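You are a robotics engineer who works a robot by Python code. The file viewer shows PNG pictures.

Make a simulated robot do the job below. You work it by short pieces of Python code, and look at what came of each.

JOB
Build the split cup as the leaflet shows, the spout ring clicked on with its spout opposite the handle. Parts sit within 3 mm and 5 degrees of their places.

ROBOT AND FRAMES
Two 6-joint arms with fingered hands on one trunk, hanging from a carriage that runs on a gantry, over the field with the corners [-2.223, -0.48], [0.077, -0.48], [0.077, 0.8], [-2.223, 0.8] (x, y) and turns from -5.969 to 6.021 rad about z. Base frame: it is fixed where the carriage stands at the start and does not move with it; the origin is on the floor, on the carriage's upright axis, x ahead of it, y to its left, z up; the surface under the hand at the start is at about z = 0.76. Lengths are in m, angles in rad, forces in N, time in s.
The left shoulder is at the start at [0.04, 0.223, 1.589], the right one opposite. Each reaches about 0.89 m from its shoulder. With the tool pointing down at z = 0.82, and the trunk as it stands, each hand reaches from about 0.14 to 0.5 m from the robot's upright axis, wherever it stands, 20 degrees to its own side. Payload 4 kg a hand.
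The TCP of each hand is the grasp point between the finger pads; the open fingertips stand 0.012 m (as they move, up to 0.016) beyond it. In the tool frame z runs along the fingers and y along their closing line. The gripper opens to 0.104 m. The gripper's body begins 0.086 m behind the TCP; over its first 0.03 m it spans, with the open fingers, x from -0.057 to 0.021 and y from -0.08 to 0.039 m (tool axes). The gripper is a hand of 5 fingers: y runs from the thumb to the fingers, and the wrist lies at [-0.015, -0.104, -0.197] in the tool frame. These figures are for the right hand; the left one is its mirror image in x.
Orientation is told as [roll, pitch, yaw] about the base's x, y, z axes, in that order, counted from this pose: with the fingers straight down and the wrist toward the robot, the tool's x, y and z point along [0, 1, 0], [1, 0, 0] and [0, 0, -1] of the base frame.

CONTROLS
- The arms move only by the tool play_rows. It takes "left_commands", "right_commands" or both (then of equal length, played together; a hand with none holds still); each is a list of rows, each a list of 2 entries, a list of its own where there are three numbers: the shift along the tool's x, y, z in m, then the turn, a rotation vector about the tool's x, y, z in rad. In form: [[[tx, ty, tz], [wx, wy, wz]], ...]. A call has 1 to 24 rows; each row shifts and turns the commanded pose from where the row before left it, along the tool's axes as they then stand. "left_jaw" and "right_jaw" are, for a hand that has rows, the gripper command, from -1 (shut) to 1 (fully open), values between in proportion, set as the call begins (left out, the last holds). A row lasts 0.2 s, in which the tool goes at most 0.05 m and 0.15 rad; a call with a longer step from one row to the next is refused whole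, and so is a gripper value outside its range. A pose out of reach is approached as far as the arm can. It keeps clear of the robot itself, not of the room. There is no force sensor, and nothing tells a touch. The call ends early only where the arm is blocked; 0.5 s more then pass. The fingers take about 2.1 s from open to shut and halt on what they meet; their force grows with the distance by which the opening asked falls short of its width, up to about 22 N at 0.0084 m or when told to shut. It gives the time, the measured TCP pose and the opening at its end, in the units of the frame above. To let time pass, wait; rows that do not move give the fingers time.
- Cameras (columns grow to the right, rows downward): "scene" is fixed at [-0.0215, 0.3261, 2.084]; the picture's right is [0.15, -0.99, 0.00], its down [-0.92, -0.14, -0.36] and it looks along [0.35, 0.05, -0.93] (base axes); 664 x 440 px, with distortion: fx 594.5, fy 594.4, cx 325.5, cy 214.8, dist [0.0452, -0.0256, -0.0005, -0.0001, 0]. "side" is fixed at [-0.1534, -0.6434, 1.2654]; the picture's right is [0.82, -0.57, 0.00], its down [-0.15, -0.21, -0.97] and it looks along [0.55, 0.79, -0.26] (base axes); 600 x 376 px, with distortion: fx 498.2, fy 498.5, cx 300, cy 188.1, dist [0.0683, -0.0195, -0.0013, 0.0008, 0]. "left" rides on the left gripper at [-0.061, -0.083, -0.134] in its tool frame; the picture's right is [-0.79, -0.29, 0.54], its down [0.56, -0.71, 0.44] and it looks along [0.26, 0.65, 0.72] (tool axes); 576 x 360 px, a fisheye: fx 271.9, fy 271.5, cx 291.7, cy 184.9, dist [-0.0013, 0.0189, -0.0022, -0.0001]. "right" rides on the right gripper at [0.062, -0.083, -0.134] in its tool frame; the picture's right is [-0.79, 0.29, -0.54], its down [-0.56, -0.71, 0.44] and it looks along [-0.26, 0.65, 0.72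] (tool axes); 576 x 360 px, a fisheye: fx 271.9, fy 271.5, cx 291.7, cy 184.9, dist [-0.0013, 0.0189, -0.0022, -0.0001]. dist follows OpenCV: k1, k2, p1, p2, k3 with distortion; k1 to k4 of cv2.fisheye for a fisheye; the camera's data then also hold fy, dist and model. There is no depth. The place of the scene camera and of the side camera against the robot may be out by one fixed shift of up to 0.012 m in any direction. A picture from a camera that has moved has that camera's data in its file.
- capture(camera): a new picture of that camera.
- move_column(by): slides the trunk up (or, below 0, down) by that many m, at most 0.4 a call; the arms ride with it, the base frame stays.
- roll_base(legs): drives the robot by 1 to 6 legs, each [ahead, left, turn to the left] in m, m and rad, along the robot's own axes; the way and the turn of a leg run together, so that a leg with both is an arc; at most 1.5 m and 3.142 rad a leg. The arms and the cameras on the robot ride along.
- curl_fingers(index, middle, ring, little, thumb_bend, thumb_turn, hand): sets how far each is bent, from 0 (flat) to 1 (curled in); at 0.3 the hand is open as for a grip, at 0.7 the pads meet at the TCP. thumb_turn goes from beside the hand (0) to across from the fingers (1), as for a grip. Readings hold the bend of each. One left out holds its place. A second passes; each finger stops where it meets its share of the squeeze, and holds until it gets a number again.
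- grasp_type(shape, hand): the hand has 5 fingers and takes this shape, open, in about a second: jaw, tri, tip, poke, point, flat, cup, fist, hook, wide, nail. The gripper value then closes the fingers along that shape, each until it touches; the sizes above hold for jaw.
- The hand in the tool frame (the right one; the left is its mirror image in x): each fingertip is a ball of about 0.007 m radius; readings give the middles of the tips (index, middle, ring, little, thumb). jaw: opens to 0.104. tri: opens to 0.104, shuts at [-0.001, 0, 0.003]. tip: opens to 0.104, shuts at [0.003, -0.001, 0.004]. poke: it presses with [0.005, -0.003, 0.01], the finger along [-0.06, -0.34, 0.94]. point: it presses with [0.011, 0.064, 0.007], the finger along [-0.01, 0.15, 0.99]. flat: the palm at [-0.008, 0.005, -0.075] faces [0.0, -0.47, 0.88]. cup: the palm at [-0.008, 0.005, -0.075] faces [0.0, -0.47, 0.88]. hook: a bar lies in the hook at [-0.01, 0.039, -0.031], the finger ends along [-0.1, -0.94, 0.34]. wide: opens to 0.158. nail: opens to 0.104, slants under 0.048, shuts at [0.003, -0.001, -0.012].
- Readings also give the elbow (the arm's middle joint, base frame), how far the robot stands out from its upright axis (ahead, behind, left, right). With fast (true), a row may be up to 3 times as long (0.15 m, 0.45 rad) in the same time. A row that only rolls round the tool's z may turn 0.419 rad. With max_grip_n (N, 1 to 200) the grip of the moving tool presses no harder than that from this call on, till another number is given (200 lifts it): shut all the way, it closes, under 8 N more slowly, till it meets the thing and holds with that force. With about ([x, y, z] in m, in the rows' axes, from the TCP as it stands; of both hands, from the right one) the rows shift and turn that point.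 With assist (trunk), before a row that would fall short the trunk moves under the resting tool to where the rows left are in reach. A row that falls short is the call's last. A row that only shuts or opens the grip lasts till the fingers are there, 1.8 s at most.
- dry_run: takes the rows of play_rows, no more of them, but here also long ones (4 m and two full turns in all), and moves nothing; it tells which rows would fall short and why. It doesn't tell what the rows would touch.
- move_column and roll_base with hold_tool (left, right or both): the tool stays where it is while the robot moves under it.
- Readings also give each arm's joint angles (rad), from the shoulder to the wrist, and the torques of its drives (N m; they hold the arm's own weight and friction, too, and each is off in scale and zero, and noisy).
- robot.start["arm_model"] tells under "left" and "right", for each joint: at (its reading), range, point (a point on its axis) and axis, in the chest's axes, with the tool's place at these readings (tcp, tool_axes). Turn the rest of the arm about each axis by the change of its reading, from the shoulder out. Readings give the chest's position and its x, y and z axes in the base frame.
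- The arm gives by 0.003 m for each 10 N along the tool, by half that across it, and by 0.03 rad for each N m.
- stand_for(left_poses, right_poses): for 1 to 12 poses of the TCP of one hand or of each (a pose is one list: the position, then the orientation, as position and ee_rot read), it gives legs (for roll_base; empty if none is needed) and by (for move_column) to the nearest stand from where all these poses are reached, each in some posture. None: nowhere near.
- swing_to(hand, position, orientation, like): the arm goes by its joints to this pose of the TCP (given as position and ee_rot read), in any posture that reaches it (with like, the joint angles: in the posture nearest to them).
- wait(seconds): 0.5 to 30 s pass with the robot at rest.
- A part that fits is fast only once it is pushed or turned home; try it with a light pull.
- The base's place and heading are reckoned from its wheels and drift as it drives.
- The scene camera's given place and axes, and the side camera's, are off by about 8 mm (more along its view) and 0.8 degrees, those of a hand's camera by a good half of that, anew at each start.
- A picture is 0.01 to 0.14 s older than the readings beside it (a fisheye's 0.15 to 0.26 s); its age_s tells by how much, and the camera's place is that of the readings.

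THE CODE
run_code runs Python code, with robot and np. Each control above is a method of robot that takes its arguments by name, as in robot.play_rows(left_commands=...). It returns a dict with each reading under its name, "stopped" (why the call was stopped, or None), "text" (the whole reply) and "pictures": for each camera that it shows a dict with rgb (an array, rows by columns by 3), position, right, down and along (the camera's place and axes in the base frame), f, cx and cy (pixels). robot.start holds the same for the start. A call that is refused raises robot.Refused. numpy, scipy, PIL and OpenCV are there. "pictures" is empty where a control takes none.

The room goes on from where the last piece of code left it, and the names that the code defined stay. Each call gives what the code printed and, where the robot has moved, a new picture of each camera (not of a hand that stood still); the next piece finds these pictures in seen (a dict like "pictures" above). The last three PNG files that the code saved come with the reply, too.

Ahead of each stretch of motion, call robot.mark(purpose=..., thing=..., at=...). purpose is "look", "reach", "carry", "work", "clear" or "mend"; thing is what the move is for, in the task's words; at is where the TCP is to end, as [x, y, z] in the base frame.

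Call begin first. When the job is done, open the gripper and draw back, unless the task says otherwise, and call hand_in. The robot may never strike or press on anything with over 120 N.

Request:
begin()

```text
The code runs in /workdir/runs/start0.
time_s: 0.0
left_position: [0.3975, 0.4037, 1.0739]
left_ee_rot: [-0.001, 0.0, 0.001]
left_width: 0.1034
left_shape: jaw
left_bend: [0.3, 0.3, 0.3, 0.3, 0.3, 0.98]
left_fingertips: [[-0.0105, 0.0587, 0.0035], [0.0092, 0.0588, 0.0042], [0.0305, 0.0596, 0.0002], [0.0553, 0.0551, -0.0178], [-0.0002, -0.0586, 0.0011]]
left_joint angles: [-0.314, 0.52, 0.0, 1.913, 0.367, -0.92, 0.211]
left_joint torques: [6.11, 6.25, 0.11, 8.38, -0.96, 0.6, 0.0]
left_elbow: [-0.024, 0.3957, 1.2938]
right_position: [0.6231, 0.0037, 1.0393]
right_ee_rot: [0.0, 0.0, 0.0]
right_width: 0.1037
right_shape: jaw
right_bend: [0.3, 0.3, 0.3, 0.3, 0.3, 0.98]
right_fingertips: [[0.0107, 0.0586, 0.0025], [-0.0104, 0.0586, 0.0035], [-0.0309, 0.059, -0.0003], [-0.0548, 0.0552, -0.0177], [-0.0002, -0.0585, 0.0023]]
right_joint angles: [0.532, -0.272, 0.0, 0.881, 2.761, 0.799, -2.901]
right_joint torques: [11.18, -8.28, -0.12, 6.27, 0.67, -0.93, -0.03]
right_elbow: [0.2325, -0.1286, 1.3175]
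trunk travel left (down, up): [-0.762, 0.038]
robot x, y, heading: [0.0014, -0.0002, -0.004]
stands out: [0.699, 0.094, 0.465, 0.291]
chest position: [0.0012, 0.0005, 1.5899]
chest axes: [[1.0, 0.0, 0.0], [0.0, 1.0, 0.0], [0.0, 0.0, 1.0]]
at 0 s; pictures: scene, right, left, side
```

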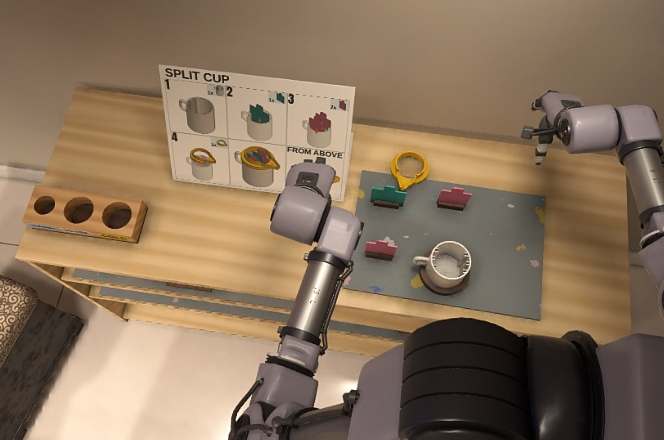

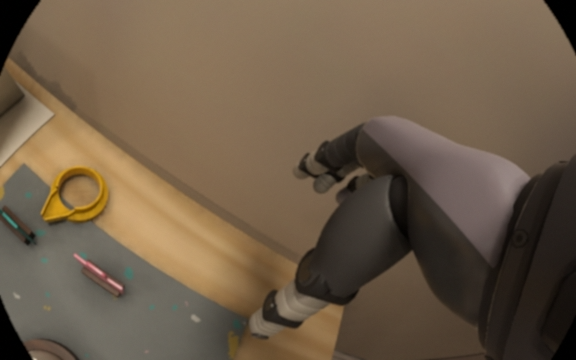

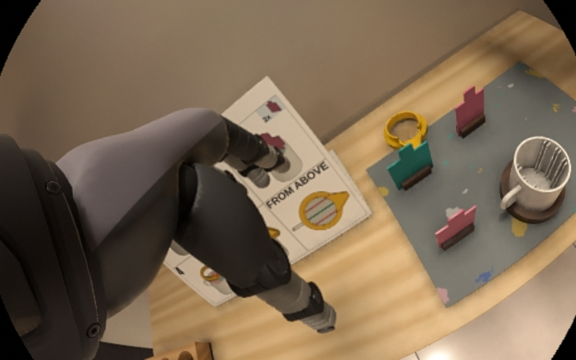

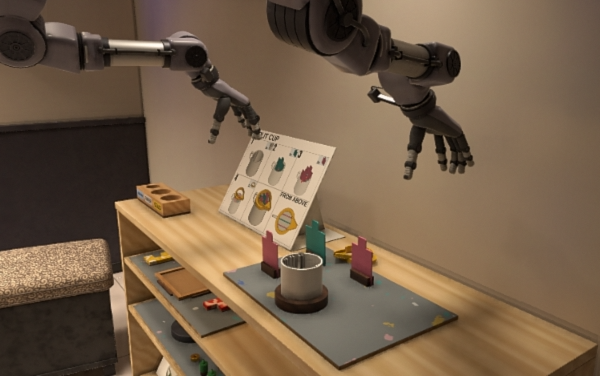

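```python
from PIL import Image
import cv2, os
print(robot.start.keys())
P=robot.start['pictures']
for k,v in P.items():
    print(k,{a:(b if a!='rgb' else b.shape) for a,b in v.items()})
def crop(rgb,box,s,name):
    x0,y0,x1,y1=box
    im=cv2.resize(rgb[y0:y1,x0:x1],None,fx=s,fy=s,interpolation=cv2.INTER_CUBIC)
    Image.fromarray(im).save(name)
crop(P['scene']['rgb'],(150,55,365,215),5,'a.png')
crop(P['scene']['rgb'],(345,135,505,310),6,'b.png')
crop(P['side']['rgb'],(205,120,395,325),5,'c.png')
print(robot.start['arm_model'])
```

```text
dict_keys(['stopped', 'text', 'time_s', 'left_position', 'left_ee_rot', 'left_width', 'left_shape', 'left_bend', 'left_fingertips', 'left_joint angles', 'left_joint torques', 'left_elbow', 'right_position', 'right_ee_rot', 'right_width', 'right_shape', 'right_bend', 'right_fingertips', 'right_joint angles', 'right_joint torques', 'right_elbow', 'trunk travel left (down, up)', 'robot x, y, heading', 'stands out', 'chest position', 'chest axes', 'pictures', 'arm_model'])
scene {'position': array([-0.0215,  0.3261,  2.084 ]), 'right': array([ 0.1529, -0.9882,  0.    ]), 'down': array([-0.9236, -0.1429, -0.3556]), 'along': array([ 0.3515,  0.0544, -0.9346]), 'f': 594.5, 'cx': 325.5, 'cy': 214.8, 'fy': 594.4, 'dist': array([ 0.0452, -0.0256, -0.0005, -0.0001,  0.    ]), 'model': 'radial', 'age_s': 0.036, 'rgb': (440, 664, 3)}
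right {'position': array([0.5394, 0.0642, 1.1742]), 'right': array([ 0.2894, -0.7884,  0.5428]), 'down': array([-0.707 , -0.5584, -0.434 ]), 'along': array([ 0.6453, -0.2582, -0.719 ]), 'f': 271.9, 'cx': 291.7, 'cy': 184.9, 'fy': 271.5, 'dist': array([-0.0013,  0.0189, -0.0022, -0.0001]), 'model': 'fisheye', 'age_s': 0.17, 'rgb': (360, 576, 3)}
left {'position': array([0.3153, 0.3415, 1.2092]), 'right': array([-0.2881, -0.7888, -0.543 ]), 'down': array([-0.706 ,  0.5581, -0.4361]), 'along': array([ 0.647 ,  0.2577, -0.7177]), 'f': 271.9, 'cx': 291.7, 'cy': 184.9, 'fy': 271.5, 'dist': array([-0.0013,  0.0189, -0.0022, -0.0001]), 'model': 'fisheye', 'age_s': 0.219, 'rgb': (360, 576, 3)}
side {'position': array([-0.1534, -0.6434,  1.2654]), 'right': array([ 0.8219, -0.5696,  0.    ]), 'down': array([-0.1468, -0.2119, -0.9662]), 'along': array([ 0.5503,  0.7942, -0.2578]), 'f': 498.2, 'cx': 300.0, 'cy': 188.1, 'fy': 498.5, 'dist': array([ 0.0683, -0.0195, -0.0013,  0.0008,  0.    ]), 'model': 'radial', 'age_s': 0.046, 'rgb': (376, 600, 3)}
{'left': {'at': [-0.31486, 0.52028, 0.0, 1.91236, 0.36687, -0.91944, 0.21031], 'range': [[-1.15192, 2.96706], [-0.40143, 2.56563], [0.0, 0.0], [0.03491, 2.51327], [-2.86234, 2.86234], [-2.00713, 2.00713], [-3.00197, 3.00197]], 'point': [[0.04, 0.1523, 0.0], [0.04, 0.223, 0.0], [0.0123, 0.2743, -0.0852], [-0.0237, 0.3941, -0.2933], [0.0757, 0.3918, -0.3215], [0.2933, 0.418, -0.3169], [0.3264, 0.418, -0.3608]], 'axis': [[0.0, -1.0, 0.0], [0.9508, 0.0, -0.3097], [0.0, 0.0, 0.0], [-0.154, -0.8677, -0.4727], [-0.9859, 0.1665, 0.0154], [-0.1672, -0.9779, -0.1253], [-0.6024, 0.0007, 0.7982]], 'slides': [False, False, False, False, False, False, False], 'tcp': [0.3979, 0.4029, -0.514], 'tool_axes': [[0.0005, 1.0, -0.0005], [1.0, -0.0005, 0.0007],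 [0.0007, -0.0005, -1.0]]}, 'right': {'at': [0.53145, -0.27157, 0.0, 0.88069, 2.76059, 0.79936, -2.90109], 'range': [[-1.15192, 2.96706], [-0.40143, 2.56563], [0.0, 0.0], [0.03491, 2.51327], [-2.86234, 2.86234], [-2.00713, 2.00713], [-3.00197, 3.00197]], 'point': [[0.04, -0.1524, 0.0], [0.04, -0.223, 0.0], [0.0904, -0.1953, -0.0857], [0.2341, -0.1307, -0.2704], [0.3253, -0.1075, -0.3132], [0.5183, -0.0109, -0.3511], [0.5514, -0.0109, -0.395]], 'axis': [[0.0, -1.0, 0.0], [-0.862, 0.0, -0.5068], [0.0, 0.0, 0.0], [0.136, -0.9633, -0.2313], [0.9756, 0.1708, -0.1378], [-0.1903, 0.9712, -0.1435], [0.6018, -0.0001, -0.7987]], 'slides': [False, False, False, False, False, False, False], 'tcp': [0.6228, 0.0041, -0.5484], 'tool_axes': [[0.0, 1.0, -0.0001], [1.0, 0.0, 0.0], [0.0, -0.0001, -1.0]]}}
at 0 s; pictures: a.png, b.png, c.png
```

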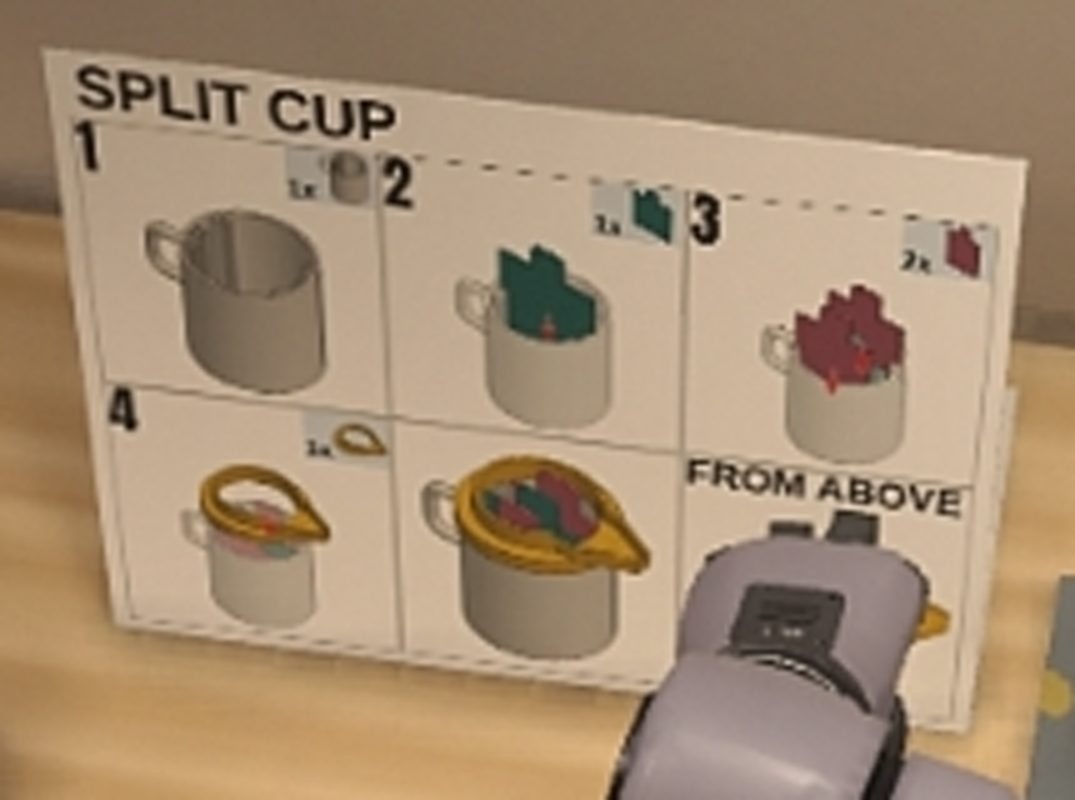

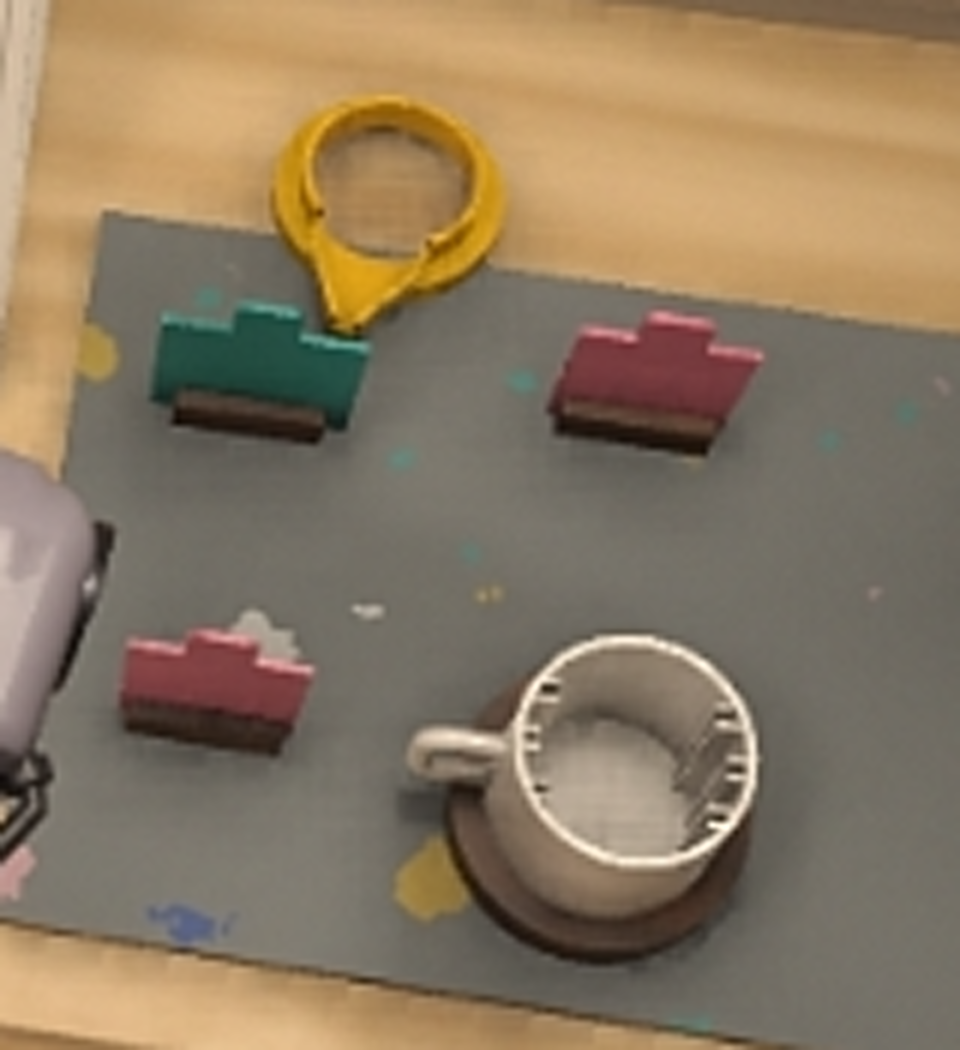

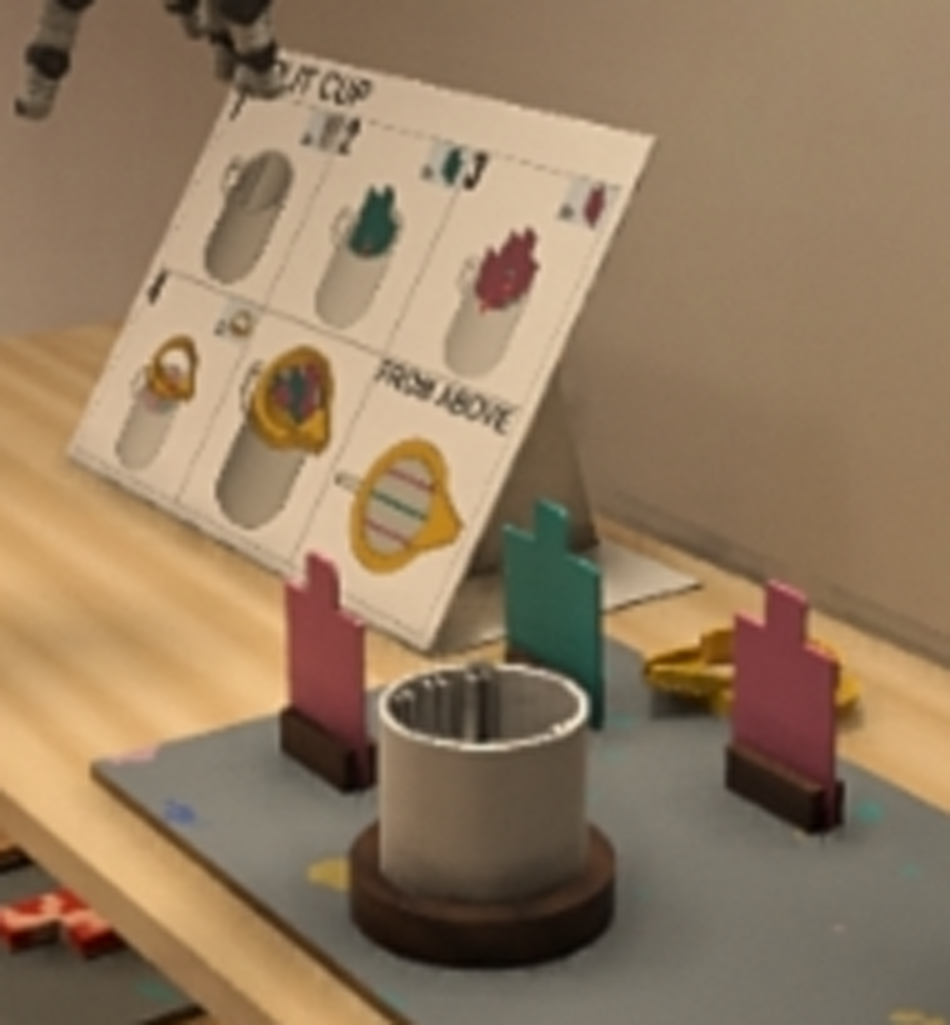

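```python
crop(P['left']['rgb'],(370,70,576,270),5,'a.png')
crop(P['left']['rgb'],(255,150,385,260),7,'b.png')
crop(P['right']['rgb'],(0,150,150,360),5,'c.png')
```

```text
at 0 s; pictures: a.png, b.png, c.png
```

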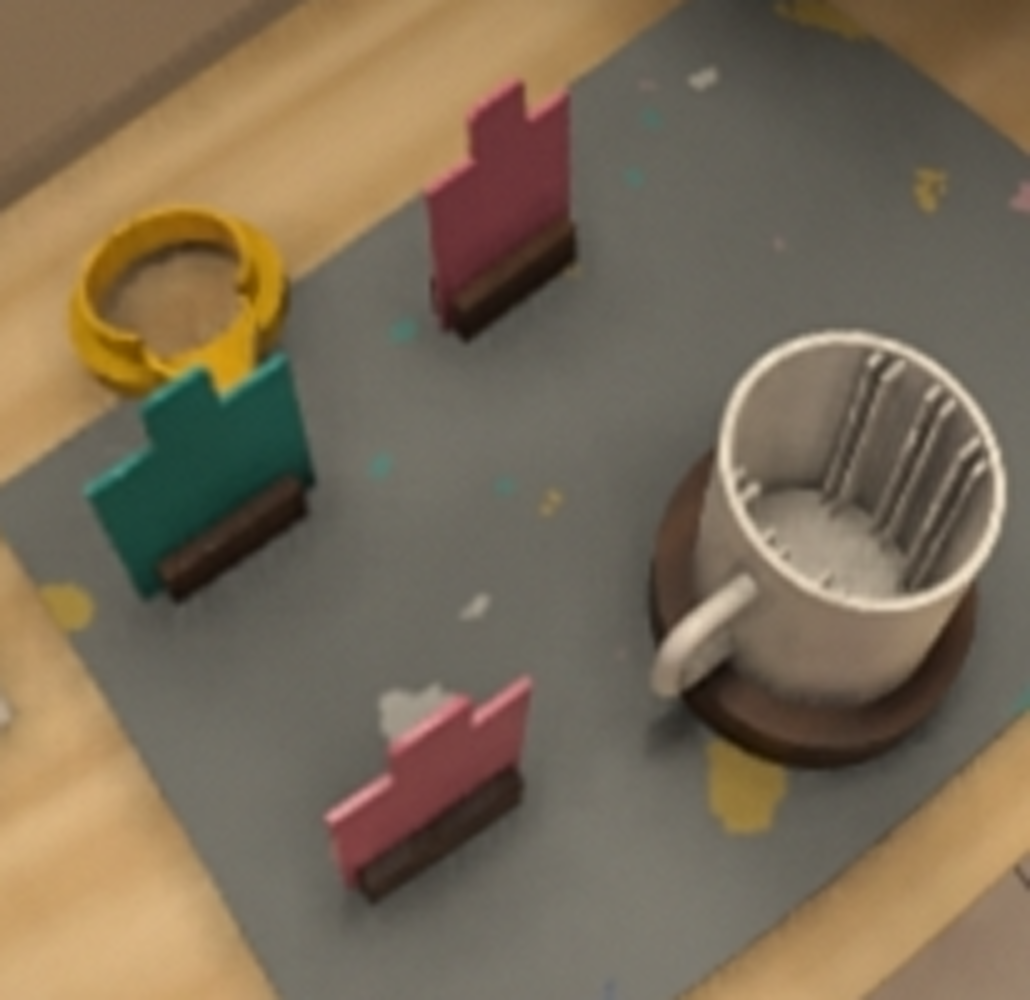

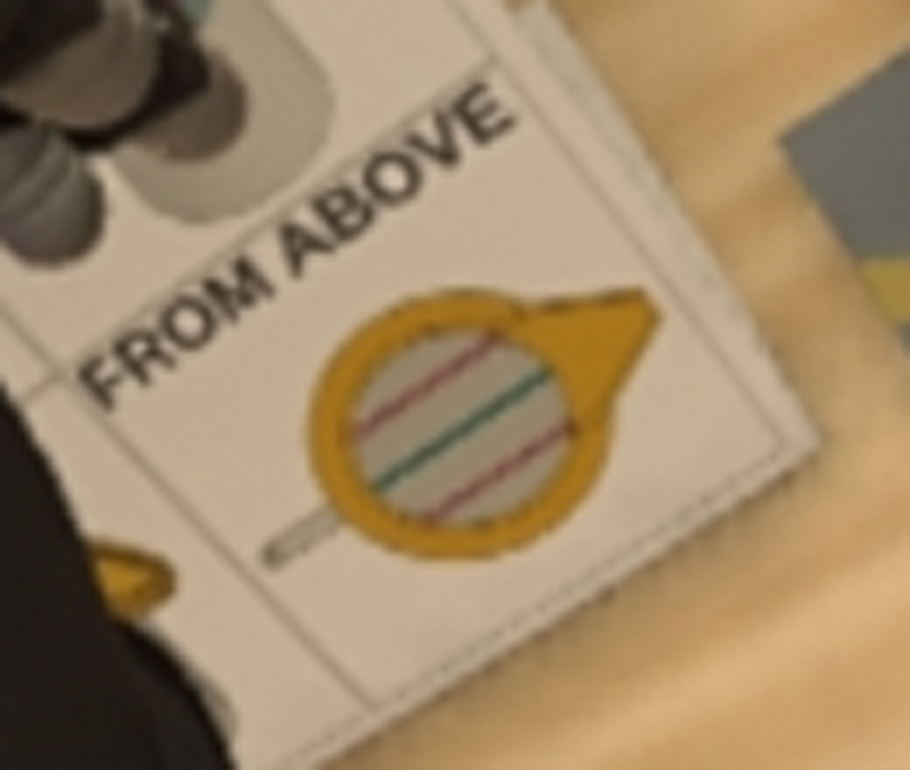

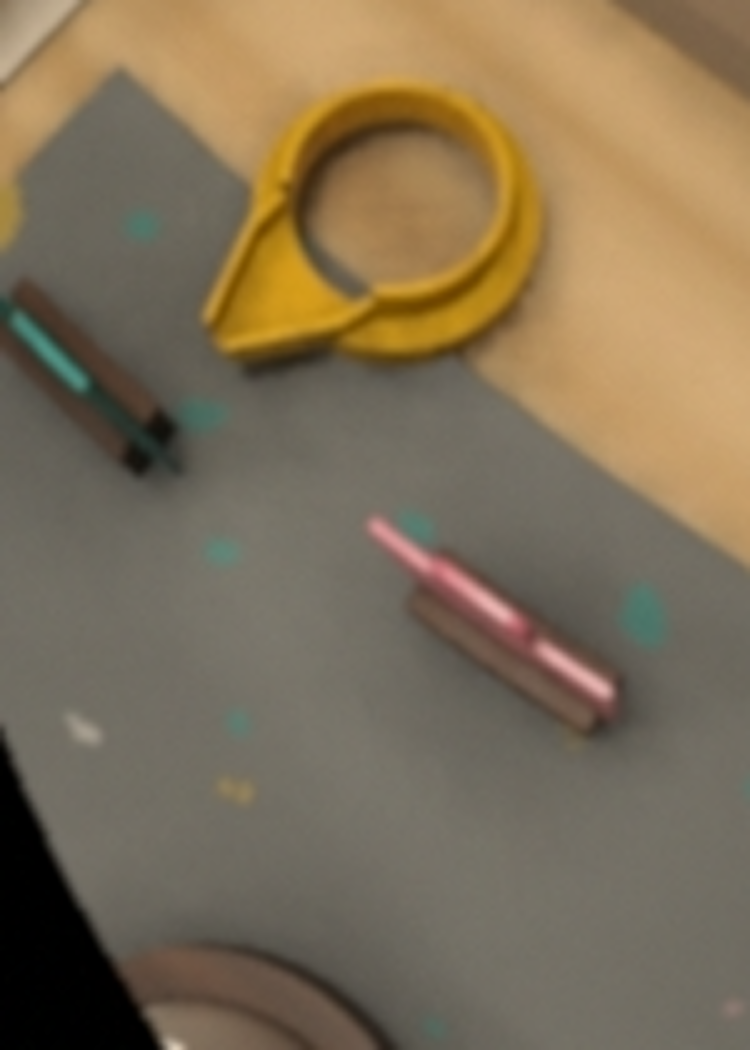

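```python
from scipy.spatial.transform import Rotation as Rot
from scipy.optimize import least_squares
import pickle
R0=np.array([[0,1,0],[1,0,0],[0,0,-1]],float).T
def toolR(rpy): return Rot.from_euler('xyz',rpy).as_matrix()@R0
def camR(c): return np.stack([c['right'],c['down'],c['along']],1)
def proj_c(c,Xc):
    Xc=np.atleast_2d(Xc); d=c['dist']
    if c['model']=='fisheye':
        r=np.hypot(Xc[:,0],Xc[:,1]); th=np.arctan2(r,Xc[:,2])
        td=th*(1+d[0]*th**2+d[1]*th**4+d[2]*th**6+d[3]*th**8)
        s=td/np.maximum(r,1e-12); x=Xc[:,0]*s; y=Xc[:,1]*s
    else:
        a=Xc[:,0]/Xc[:,2]; b=Xc[:,1]/Xc[:,2]; r2=a*a+b*b
        k=1+d[0]*r2+d[1]*r2**2+d[4]*r2**3
        x=a*k+2*d[2]*a*b+d[3]*(r2+2*a*a); y=b*k+d[2]*(r2+2*b*b)+2*d[3]*a*b
    return np.stack([c['f']*x+c['cx'],c['fy']*y+c['cy']],1)
def ray_c(c,uv):
    uv=np.atleast_2d(np.array(uv,float)); d=c['dist']
    x=(uv[:,0]-c['cx'])/c['f']; y=(uv[:,1]-c['cy'])/c['fy']
    if c['model']=='fisheye':
        td=np.hypot(x,y); th=td.copy()
        for i in range(20): th=td/(1+d[0]*th**2+d[1]*th**4+d[2]*th**6+d[3]*th**8)
        s=np.sin(th)/np.maximum(td,1e-12); return np.stack([x*s,y*s,np.cos(th)],1)
    a,b=x.copy(),y.copy()
    for i in range(20):
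        r2=a*a+b*b;k=1+d[0]*r2+d[1]*r2**2+d[4]*r2**3
        a=(x-2*d[2]*a*b-d[3]*(r2+2*a*a))/k; b=(y-d[2]*(r2+2*b*b)-2*d[3]*a*b)/k
    v=np.stack([a,b,np.ones_like(a)],1); return v/np.linalg.norm(v,axis=1)[:,None]
def proj(c,X): return proj_c(c,(np.atleast_2d(X)-c['position'])@camR(c))
def ray(c,uv): return ray_c(c,uv)@camR(c).T
def onz(c,uv,z):
    r=ray(c,uv); t=(z-c['position'][2])/r[:,2]; return c['position']+r*t[:,None]
def corr(c,e):
    c=dict(c); R=camR(c); U,_,Vt=np.linalg.svd(R); R=U@Vt
    c['position']=c['position']+R@e[:3]; R2=R@Rot.from_rotvec(e[3:]).as_matrix()
    c['right'],c['down'],c['along']=R2.T; return c
def gcrop(rgb,box,s,name,step=10,pts=None,lines=None,gamma=1.0):
    x0,y0,x1,y1=box
    src=rgb[y0:y1,x0:x1]
    if gamma!=1: src=(255*(src/255.)**gamma).astype(np.uint8)
    im=cv2.resize(src,None,fx=s,fy=s,interpolation=cv2.INTER_CUBIC).copy()
    if step:
        for x in range((x0+step-1)//step*step,x1,step):
            X=int((x-x0+.5)*s); cv2.line(im,(X,0),(X,8),(255,255,255),1); cv2.putText(im,str(x),(X-12,20),0,.4,(255,255,255),1)
        for y in range((y0+step-1)//step*step,y1,step):
            Y=int((y-y0+.5)*s); cv2.line(im,(0,Y),(8,Y),(255,255,255),1); cv2.putText(im,str(y),(10,Y+4),0,.4,(255,255,255),1)
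    T=lambda p:(int(round(((p[0]-x0+.5)*s-.5)*16)),int(round(((p[1]-y0+.5)*s-.5)*16)))
    if pts is not None:
        for p in pts: cv2.circle(im,T(p),32,(0,255,0),-1,cv2.LINE_AA,4)
    if lines is not None:
        for L in lines:
            for a,b in zip(L[:-1],L[1:]): cv2.line(im,T(a),T(b),(0,255,255),1,cv2.LINE_AA,4)
    if name: Image.fromarray(im).save(name)
    return im
def un(box,s,p): return (box[0]+(p[0]+.5)/s-.5, box[1]+(p[1]+.5)/s-.5)
views={k+'0':(k,P[k]) for k in P}
obs=[]
def add(v,box,s,d,sig=0.5):
    for k,p in d.items(): obs.append((v,k,np.array(un(box,s,p)),sig))
add('scene0',(345,135),6,dict(mFL=(105,211),gL=(163,316),gTL=(238,303),gTR=(300,310),gR=(371,343),fL=(580,328),fTL=(648,314),fTR=(712,320),fR=(764,354),nL=(125,642),nTL=(190,634),nTR=(255,641),nR=(315,668),m1=(209,296),m2=(402,459),m3=(522,381),m4=(470,553),m5=(488,595),m6=(368,610),m7=(829,440),m8=(906,411),m9=(875,593),m10=(941,384)))
add('left0',(370,70),5,dict(m3=(404,331),m2=(380,466),m4=(505,485),m5=(551,502),m6=(475,606),m7=(634,178),m8=(651,118),m9=(779,243),m10=(646,85),m11=(704,77),gL=(88,490),gTL=(143,405),gTR=(205,367),gR=(283,357),fL=(428,191),fTL=(470,118),fTR=(520,81),fR=(568,91),nL=(328,821),nTL=(392,742),nTR=(466,698),nR=(530,679)))
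add('right0',(0,150),5,dict(mFL=(120,68),m1=(141,226),m2=(222,552),m3=(415,526),m4=(238,722),m5=(236,790),m6=(83,729),m9=(732,1007),fL=(372,521),fTL=(437,565),fTR=(521,626),fR=(613,698),gTL=(15,318),gTR=(87,388)))
add('side0',(205,120),5,dict(gL=(503,526),gTL=(537,501),gTR=(565,511),gR=(601,567),fL=(736,615),fTL=(770,580),fTR=(804,596),fR=(836,656),nL=(287,577),nTL=(309,553),nTR=(335,564),nR=(362,622),m3=(868,811),m9=(839,928),mNL=(92,767)))
gcrop(P['scene']['rgb'],(330,160,560,330),5,'a.png')
gcrop(P['left']['rgb'],(355,50,576,315),4,'b.png')
gcrop(P['side']['rgb'],(215,210,470,376),5,'c.png')
```

```text
at 0 s; pictures: a.png, b.png, c.png
```

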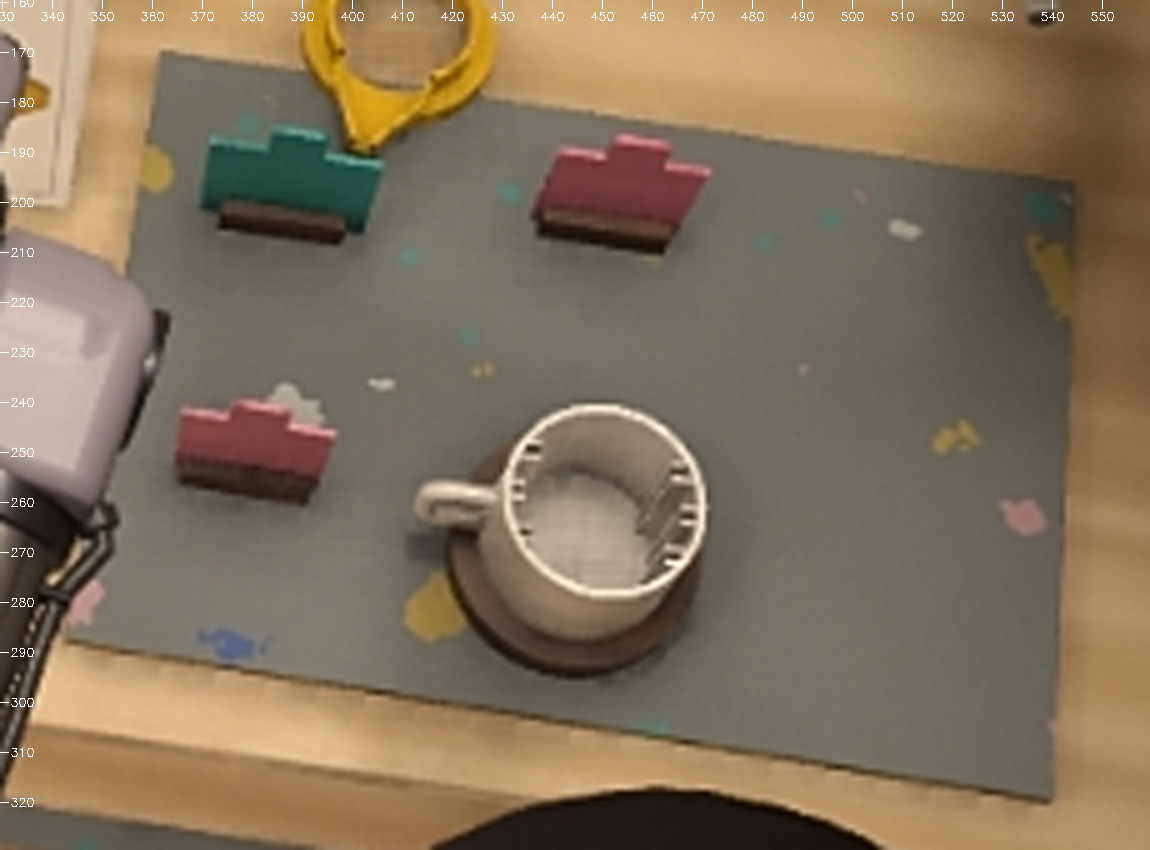

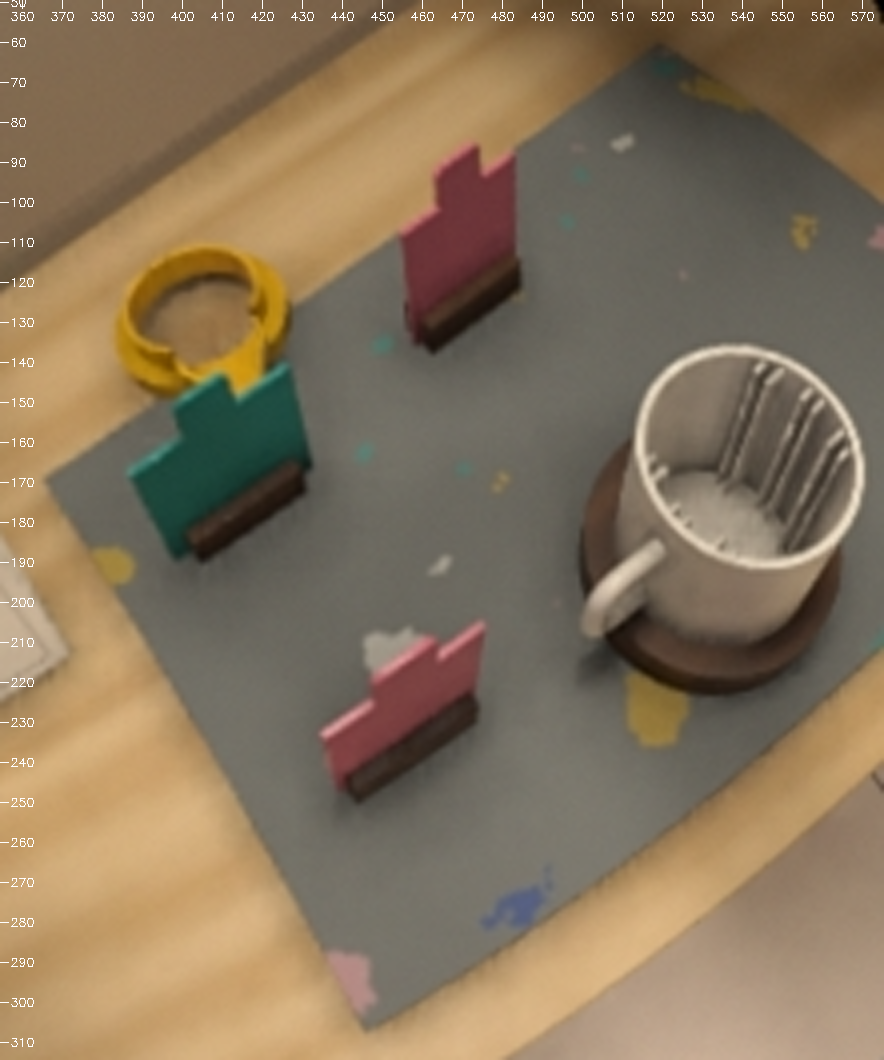

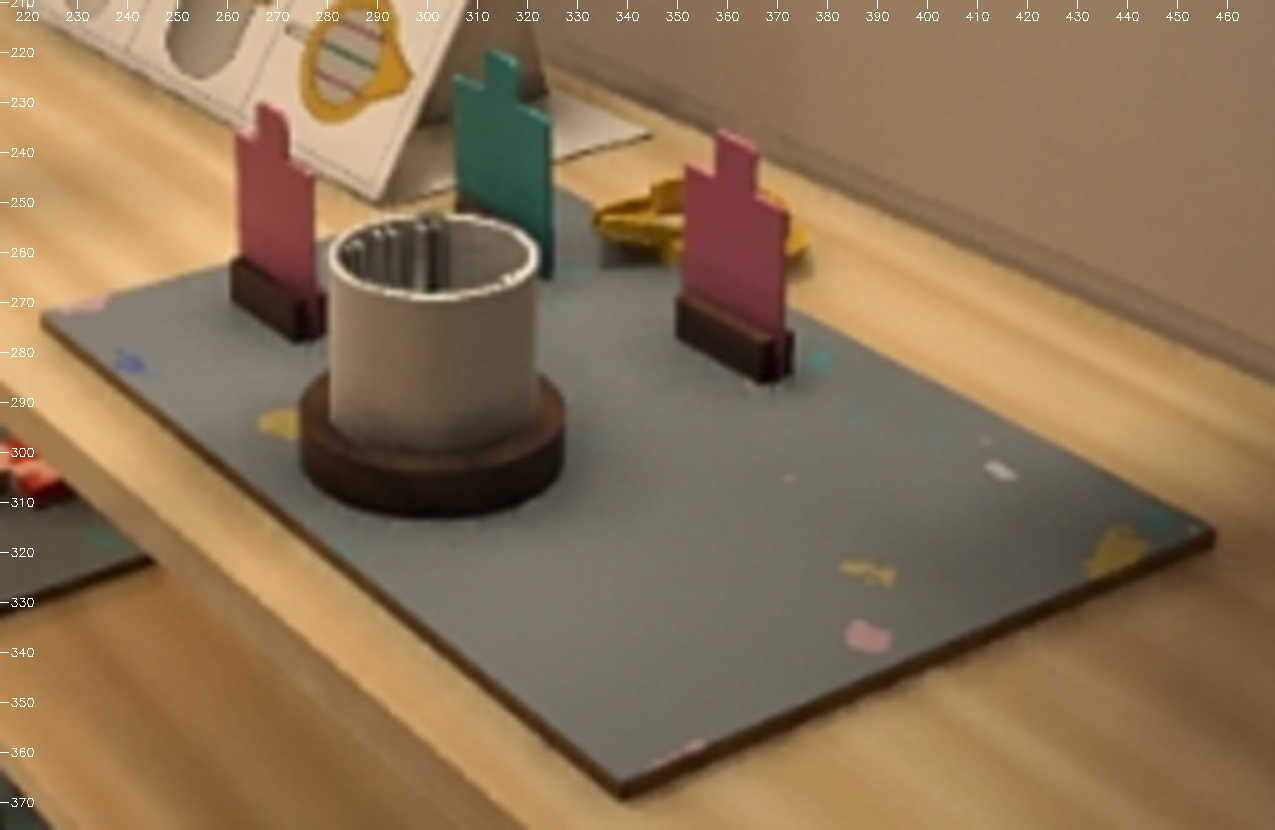

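```python
obs=[o for o in obs if not (o[0]=='side0' and o[1]=='m3')]
add('scene0',(330,160),5,dict(mFR=(1076,182),mNR=(1052,801),mNL=(66,640),m11=(904,229),m12=(956,437),m13=(1024,517),m14=(232,645),m15=(1042,208)))
add('left0',(355,50),4,dict(mFR=(661,42),mFL=(46,481),mNL=(368,1031),m12=(804,231),m14=(518,906),m15=(664,66)))
add('side0',(215,210),5,dict(mFR=(1216,530),mNR=(622,785),m11=(1000,470),m12=(868,572),m13=(868,636),m14=(129,361),m15=(1158,520),m7=(861,421),m8=(941,437),m10=(986,440)))
CAMS=['scene','side','left','right']
def BA(verbose=True,extra=None):
    names=sorted({o[1] for o in obs if sum(1 for q in obs if q[1]==o[1])>=2})
    O=[o for o in obs if o[1] in names]
    X0=[]
    for n in names:
        A=np.zeros((3,3));b=np.zeros(3)
        for v,k,p,s in O:
            if k==n:
                c=views[v][1]; r=ray(c,p)[0]; M=np.eye(3)-np.outer(r,r); A+=M; b+=M@c['position']
        X0.append(np.linalg.solve(A,b))
    hv=[v for v in views if views[v][0] in('left','right') and any(o[0]==v for o in O)]
    x0=np.r_[np.zeros(24),0.765,np.zeros(6*len(hv)),np.ravel(X0)]
    idx={n:i for i,n in enumerate(names)}
    byv={v:[o for o in O if o[0]==v] for v in views}
    def unpack(x):
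        E={k:x[6*i:6*i+6] for i,k in enumerate(CAMS)}
        Ev={v:x[25+6*i:31+6*i] for i,v in enumerate(hv)}
        return E,x[24],Ev,x[25+6*len(hv):].reshape(-1,3)
    def f(x):
        E,zm,Ev,X=unpack(x); r=[]
        for v,L in byv.items():
            if not L: continue
            c=corr(views[v][1],E[views[v][0]]+Ev.get(v,0))
            pp=proj(c,X[[idx[o[1]] for o in L]])
            r+=list(((pp-np.array([o[2] for o in L]))/np.array([o[3] for o in L])[:,None]).ravel())
        for k in CAMS:
            s=np.array([.007,.007,.009,.009,.009,.009]) if k in('scene','side') else np.array([.0025,.0025,.0035,.005,.005,.005])
            r+=list(E[k]/s)
        for v in hv: r+=list(Ev[v]/np.array([.0004]*3+[.0015]*3))
        for n in names:
            if n[0]=='m': r.append((X[idx[n],2]-zm)/.0004)
        if extra: r+=list(extra(E,zm,{n:X[i] for n,i in idx.items()}))
        return np.array(r)
    s=least_squares(f,x0,loss='soft_l1',f_scale=2.0,x_scale=0.001)
    E,zm,Ev,X=unpack(s.x)
    pts={n:X[i] for n,i in idx.items()}
    if verbose:
        print('cost',s.cost,'n',len(s.fun),'zmat',zm)
        for k in CAMS: print(k,np.round(E[k]*1000,1))
        for v,L in byv.items():
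            if not L: continue
            c=corr(views[v][1],E[views[v][0]]+Ev.get(v,0))
            e=[(o[1],np.linalg.norm(proj(c,pts[o[1]])[0]-o[2])) for o in L]
            print(v,'rms',round(float(np.sqrt(np.mean([q[1]**2 for q in e]))),2),[(a,round(b,1)) for a,b in e if b>1])
    return E,zm,Ev,pts
E,zm,Ev,pts=BA()
for n,p in pts.items(): print(n,np.round(p,4))
```

```text
cost 291.9407118835703 n 249 zmat 0.7552917446346092
scene [  8.9  -4.4   3.8  12.4 -10.2   5.3]
side [  3.4  -3.   -5.2 -14.7  13.6  -2.2]
left [ 3.8  4.1  0.6 -4.   4.5 -0.2]
right [ 0.7 -5.4 -2.6  0.4  7.6  1.5]
scene0 rms 0.67 [('gTL', np.float64(2.1)), ('gTR', np.float64(2.2)), ('m1', np.float64(1.1))]
right0 rms 6.6 [('mFL', np.float64(1.0)), ('gTL', np.float64(16.2)), ('gTR', np.float64(18.6))]
left0 rms 0.56 [('gTL', np.float64(1.7)), ('gTR', np.float64(1.2))]
side0 rms 2.27 [('gTL', np.float64(6.7)), ('gTR', np.float64(8.3)), ('mNL', np.float64(2.1))]
fL [0.5691 0.1559 0.8384]
fR [0.5674 0.0864 0.8398]
fTL [0.5682 0.1334 0.8598]
fTR [0.5679 0.1101 0.8605]
gL [0.5515 0.3121 0.8372]
gR [0.5508 0.2337 0.8382]
gTL [0.5598 0.2801 0.8431]
gTR [0.5606 0.256  0.8409]
m1 [0.5998 0.297  0.7554]
m10 [ 6.048e-01 -4.000e-04  7.552e-01]
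m11 [ 0.5899 -0.0222  0.7552]
m12 [ 0.4869 -0.0493  0.7554]
m13 [ 0.4537 -0.0812  0.7554]
m14 [0.3386 0.2716 0.7553]
m15 [ 0.6108 -0.0861  0.7553]
m2 [0.5405 0.2109 0.7554]
m3 [0.5819 0.1664 0.7553]
m4 [0.5042 0.1798 0.7554]
m5 [0.4879 0.1707 0.7554]
m6 [0.4741 0.2175 0.7555]
m7 [0.5735 0.0423 0.7551]
m8 [0.5908 0.0125 0.7551]
m9 [0.5113 0.0208 0.7553]
mFL [0.6318 0.3428 0.7553]
mFR [ 0.6256 -0.1023  0.7552]
mNL [0.3297 0.3454 0.7551]
mNR [ 0.3231 -0.0968  0.7553]
nL [0.4187 0.3093 0.8384]
nR [0.4181 0.2403 0.8389]
nTL [0.4196 0.2861 0.8584]
nTR [0.4181 0.2632 0.8599]
at 0 s; pictures: none, as the robot has not moved
```

```python
obs=[o for o in obs if not (o[0]=='right0' and o[1] in('gTL','gTR')) and not (o[0]=='side0' and o[1]=='mNL')]
add('right0',(0,150),5,dict(gR=(87,388)))
add('side0',(215,210),5,dict(mNL=(42,312)))
E,zm,Ev,pts=BA()
for n,p in pts.items():
    if n[0]!='m': print(n,np.round(p,4))
def cam(v): return corr(views[v][1],E[views[v][0]]+Ev.get(v,0))
gcrop(P['scene']['rgb'],(405,230,480,300),14,'a.png',step=5)
gcrop(P['left']['rgb'],(495,128,576,228),11,'b.png',step=5)
gcrop(P['side']['rgb'],(268,240,335,318),13,'c.png',step=5)
```

```text
cost 29.09710678238605 n 247 zmat 0.760756882520277
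scene [ 5.6 -5.8  5.2 11.8 -6.8  4.8]
side [ 6.9 -1.  -7.6 -7.8  9.6 -1.9]
left [ 2.5  2.1 -3.  -2.9  4.3  0.6]
right [-1.  -3.6 -0.4 -0.4  5.1  2.9]
scene0 rms 0.32 []
right0 rms 0.26 []
left0 rms 0.35 []
side0 rms 0.39 []
fL [0.5675 0.1549 0.844 ]
fR [0.5657 0.0864 0.8458]
fTL [0.5667 0.1326 0.8654]
fTR [0.5663 0.1096 0.8663]
gL [0.549  0.3111 0.8449]
gR [0.5484 0.2327 0.8449]
gTL [0.549  0.2836 0.866 ]
gTR [0.5481 0.2608 0.8665]
nL [0.4176 0.3085 0.8453]
nR [0.417  0.2399 0.8453]
nTL [0.4184 0.2855 0.865 ]
nTR [0.417  0.2627 0.8664]
at 0 s; pictures: a.png, b.png, c.png
```

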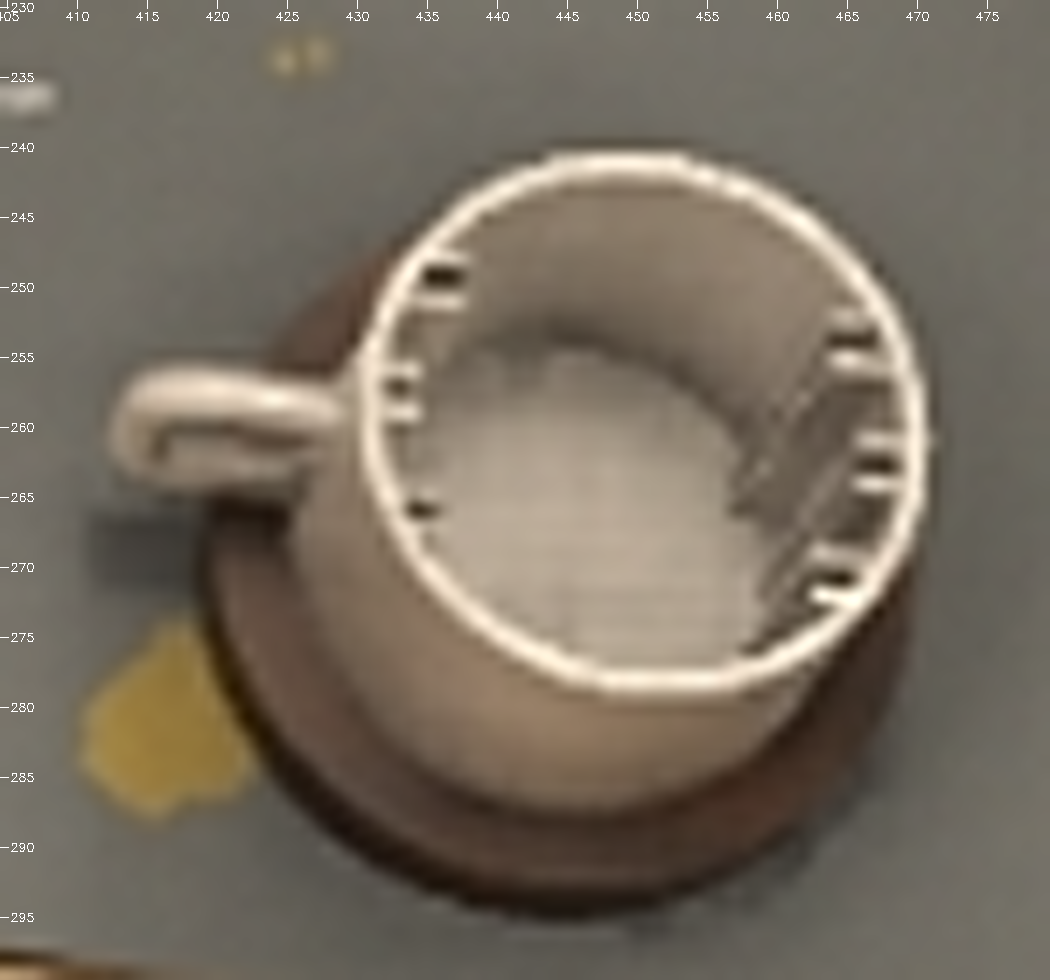

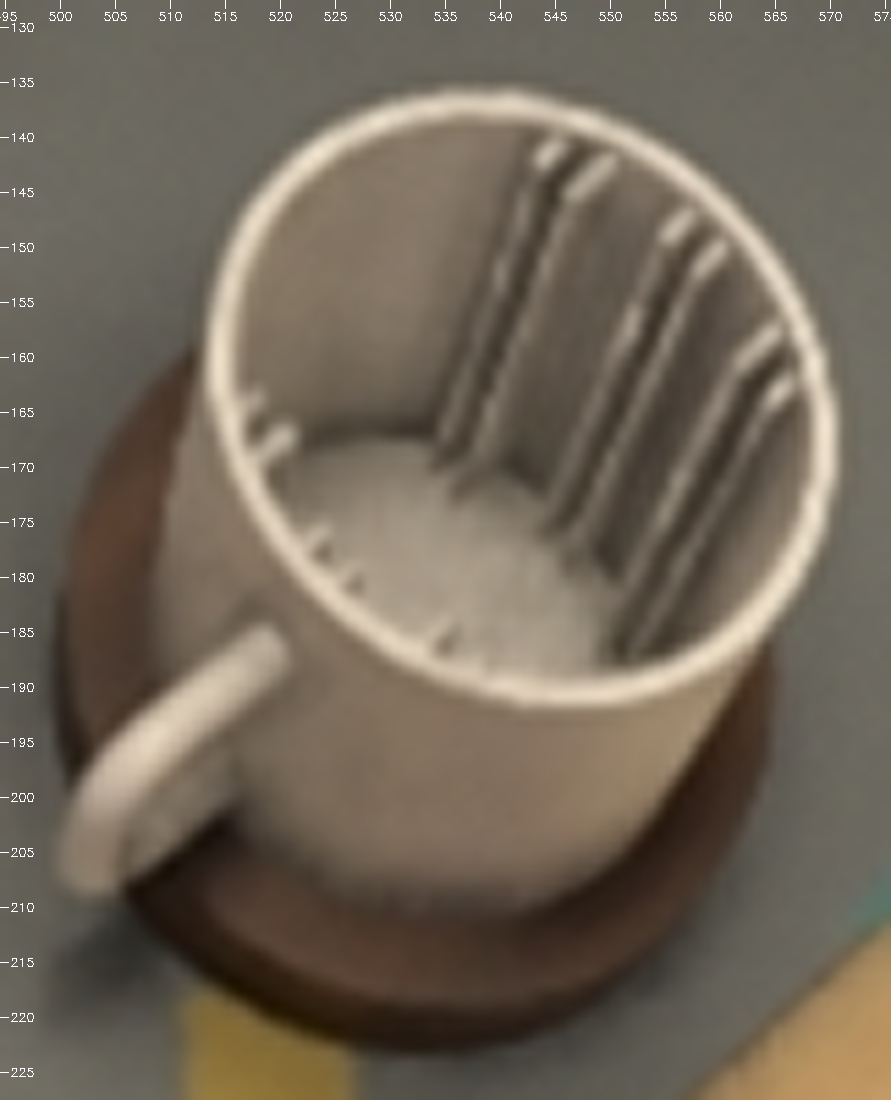

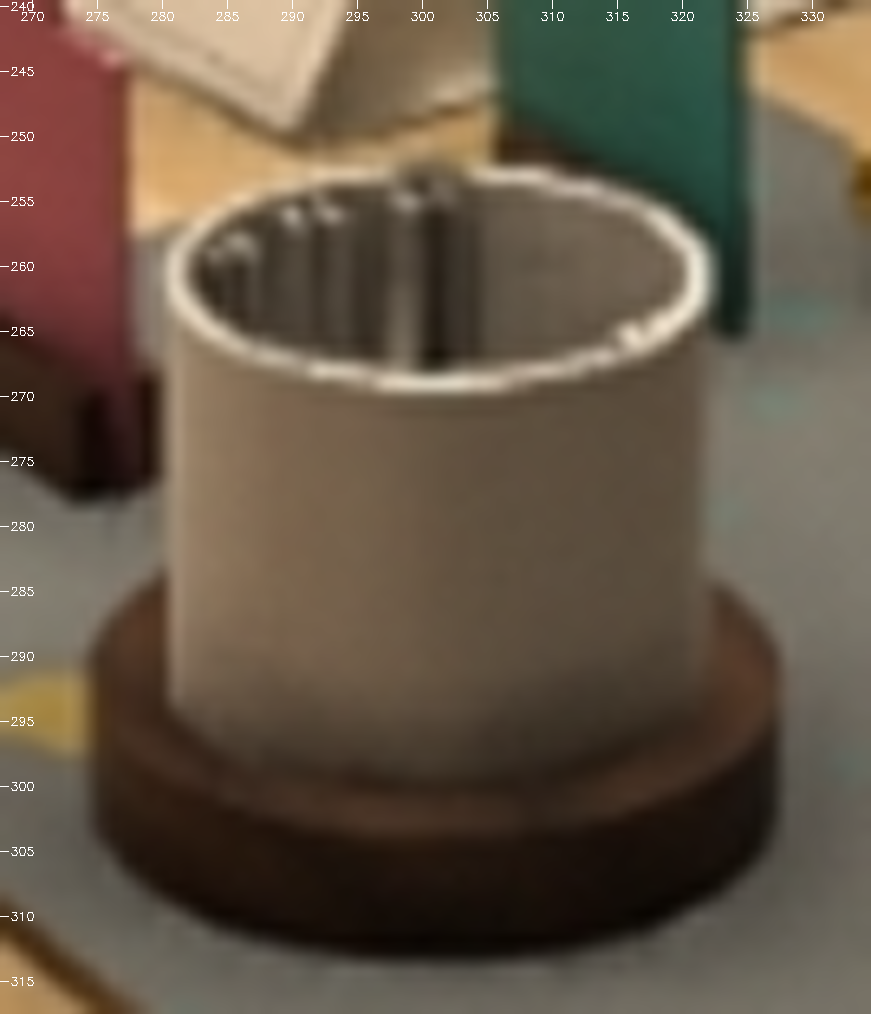

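```python
from scipy.ndimage import map_coordinates, gaussian_filter
def circ(cx,cy,z,r,n=72,a0=0,a1=2*np.pi):
    a=np.linspace(a0,a1,n); return np.stack([cx+r*np.cos(a),cy+r*np.sin(a),np.full(n,z)],1)
def ridge(rgb,c,C,w=2.5,n=72):
    g=rgb.astype(float).mean(2); X=circ(*C,n=n+1)[:-1]; p=proj(c,X)
    t=np.roll(p,-1,0)-np.roll(p,1,0); nn=np.stack([t[:,1],-t[:,0]],1); nn/=np.linalg.norm(nn,axis=1)[:,None]
    out=[]
    s=np.arange(-w,w+.01,.1)
    for q,m in zip(p,nn):
        if not(5<q[0]<g.shape[1]-5 and 5<q[1]<g.shape[0]-5): continue
        v=map_coordinates(g,[q[1]+s*m[1],q[0]+s*m[0]],order=3); i=v.argmax()
        if 3<i<len(s)-4 and v[i]-max(v[0],v[-1])>25: out.append(q+s[i]*m)
    return np.array(out)
def circ_res(c,uv,C):
    X=onz(c,uv,C[2]); d=X[:,:2]-C[:2]; a=np.arctan2(d[:,1],d[:,0])
    Q=np.stack([C[0]+C[3]*np.cos(a),C[1]+C[3]*np.sin(a),np.full(len(a),C[2])],1)
    T=Q+1e-4*np.stack([-np.sin(a),np.cos(a),0*a],1)
    p=proj(c,Q); t=proj(c,T)-p; t/=np.linalg.norm(t,axis=1)[:,None]; e=uv-p
    return e[:,0]*t[:,1]-e[:,1]*t[:,0]
a=onz(cam('scene0'),[(450.5,259.7)],.846)[0]; print(a)
C=np.array([a[0],a[1],.846,.042])
for it in range(3):
    RP={v:ridge(views[v][1]['rgb'],cam(v),C) for v in('scene0','left0','side0')}
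    s=least_squares(lambda C:np.concatenate([circ_res(cam(v),RP[v],C) for v in RP]),C,loss='soft_l1',f_scale=.3,x_scale=.001); C=s.x
    print(C,[(len(RP[v]),circ_res(cam(v),RP[v],C).std().round(2)) for v in RP])
for nm,p in dict(Lf=(441,276),Lm=(398,388),Ln=(422,509),Rf=(850,340),Rm=(878,463),Rn=(836,576)).items():
    print(nm,np.round(onz(cam('scene0'),[un((405,230),14,p)],C[2]-.002)[0]-[C[0],C[1],0],4))
for p in [(548,153),(592,177),(678,224),(710,258),(757,347),(778,392)]:
    print(np.round(onz(cam('left0'),[un((495,128),11,p)],C[2]-.002)[0]-[C[0],C[1],0],4))
gcrop(P['scene']['rgb'],(382,143,438,198),16,'a.png',step=5)
gcrop(P['right']['rgb'],(32,158,118,232),12,'b.png',step=5)
gcrop(P['side']['rgb'],(325,232,385,275),16,'c.png',step=5)
```

```text
[0.40308011 0.12212069 0.846     ]
[0.4018278  0.1229469  0.85142035 0.04182973] [(69, np.float64(0.12)), (64, np.float64(0.13)), (27, np.float64(0.28))]
[0.40170649 0.12305487 0.8516936  0.04177916] [(72, np.float64(0.26)), (72, np.float64(0.16)), (64, np.float64(0.29))]
[0.40171131 0.12305574 0.85170749 0.04178035] [(72, np.float64(0.27)), (72, np.float64(0.16)), (64, np.float64(0.28))]
Lf [0.0191 0.0323 0.8497]
Lm [0.     0.0373 0.8497]
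Ln [-0.0188  0.0321  0.8497]
Rf [ 0.0181 -0.0307  0.8497]
Rm [-0.001  -0.0362  0.8497]
Rn [-0.02   -0.031   0.8497]
[ 0.0217 -0.03    0.8497]
[ 0.0151 -0.0322  0.8497]
[ 0.0025 -0.0365  0.8497]
[-0.0038 -0.0362  0.8497]
[-0.0166 -0.0314  0.8497]
[-0.0227 -0.0289  0.8497]
at 0 s; pictures: a.png, b.png, c.png
```

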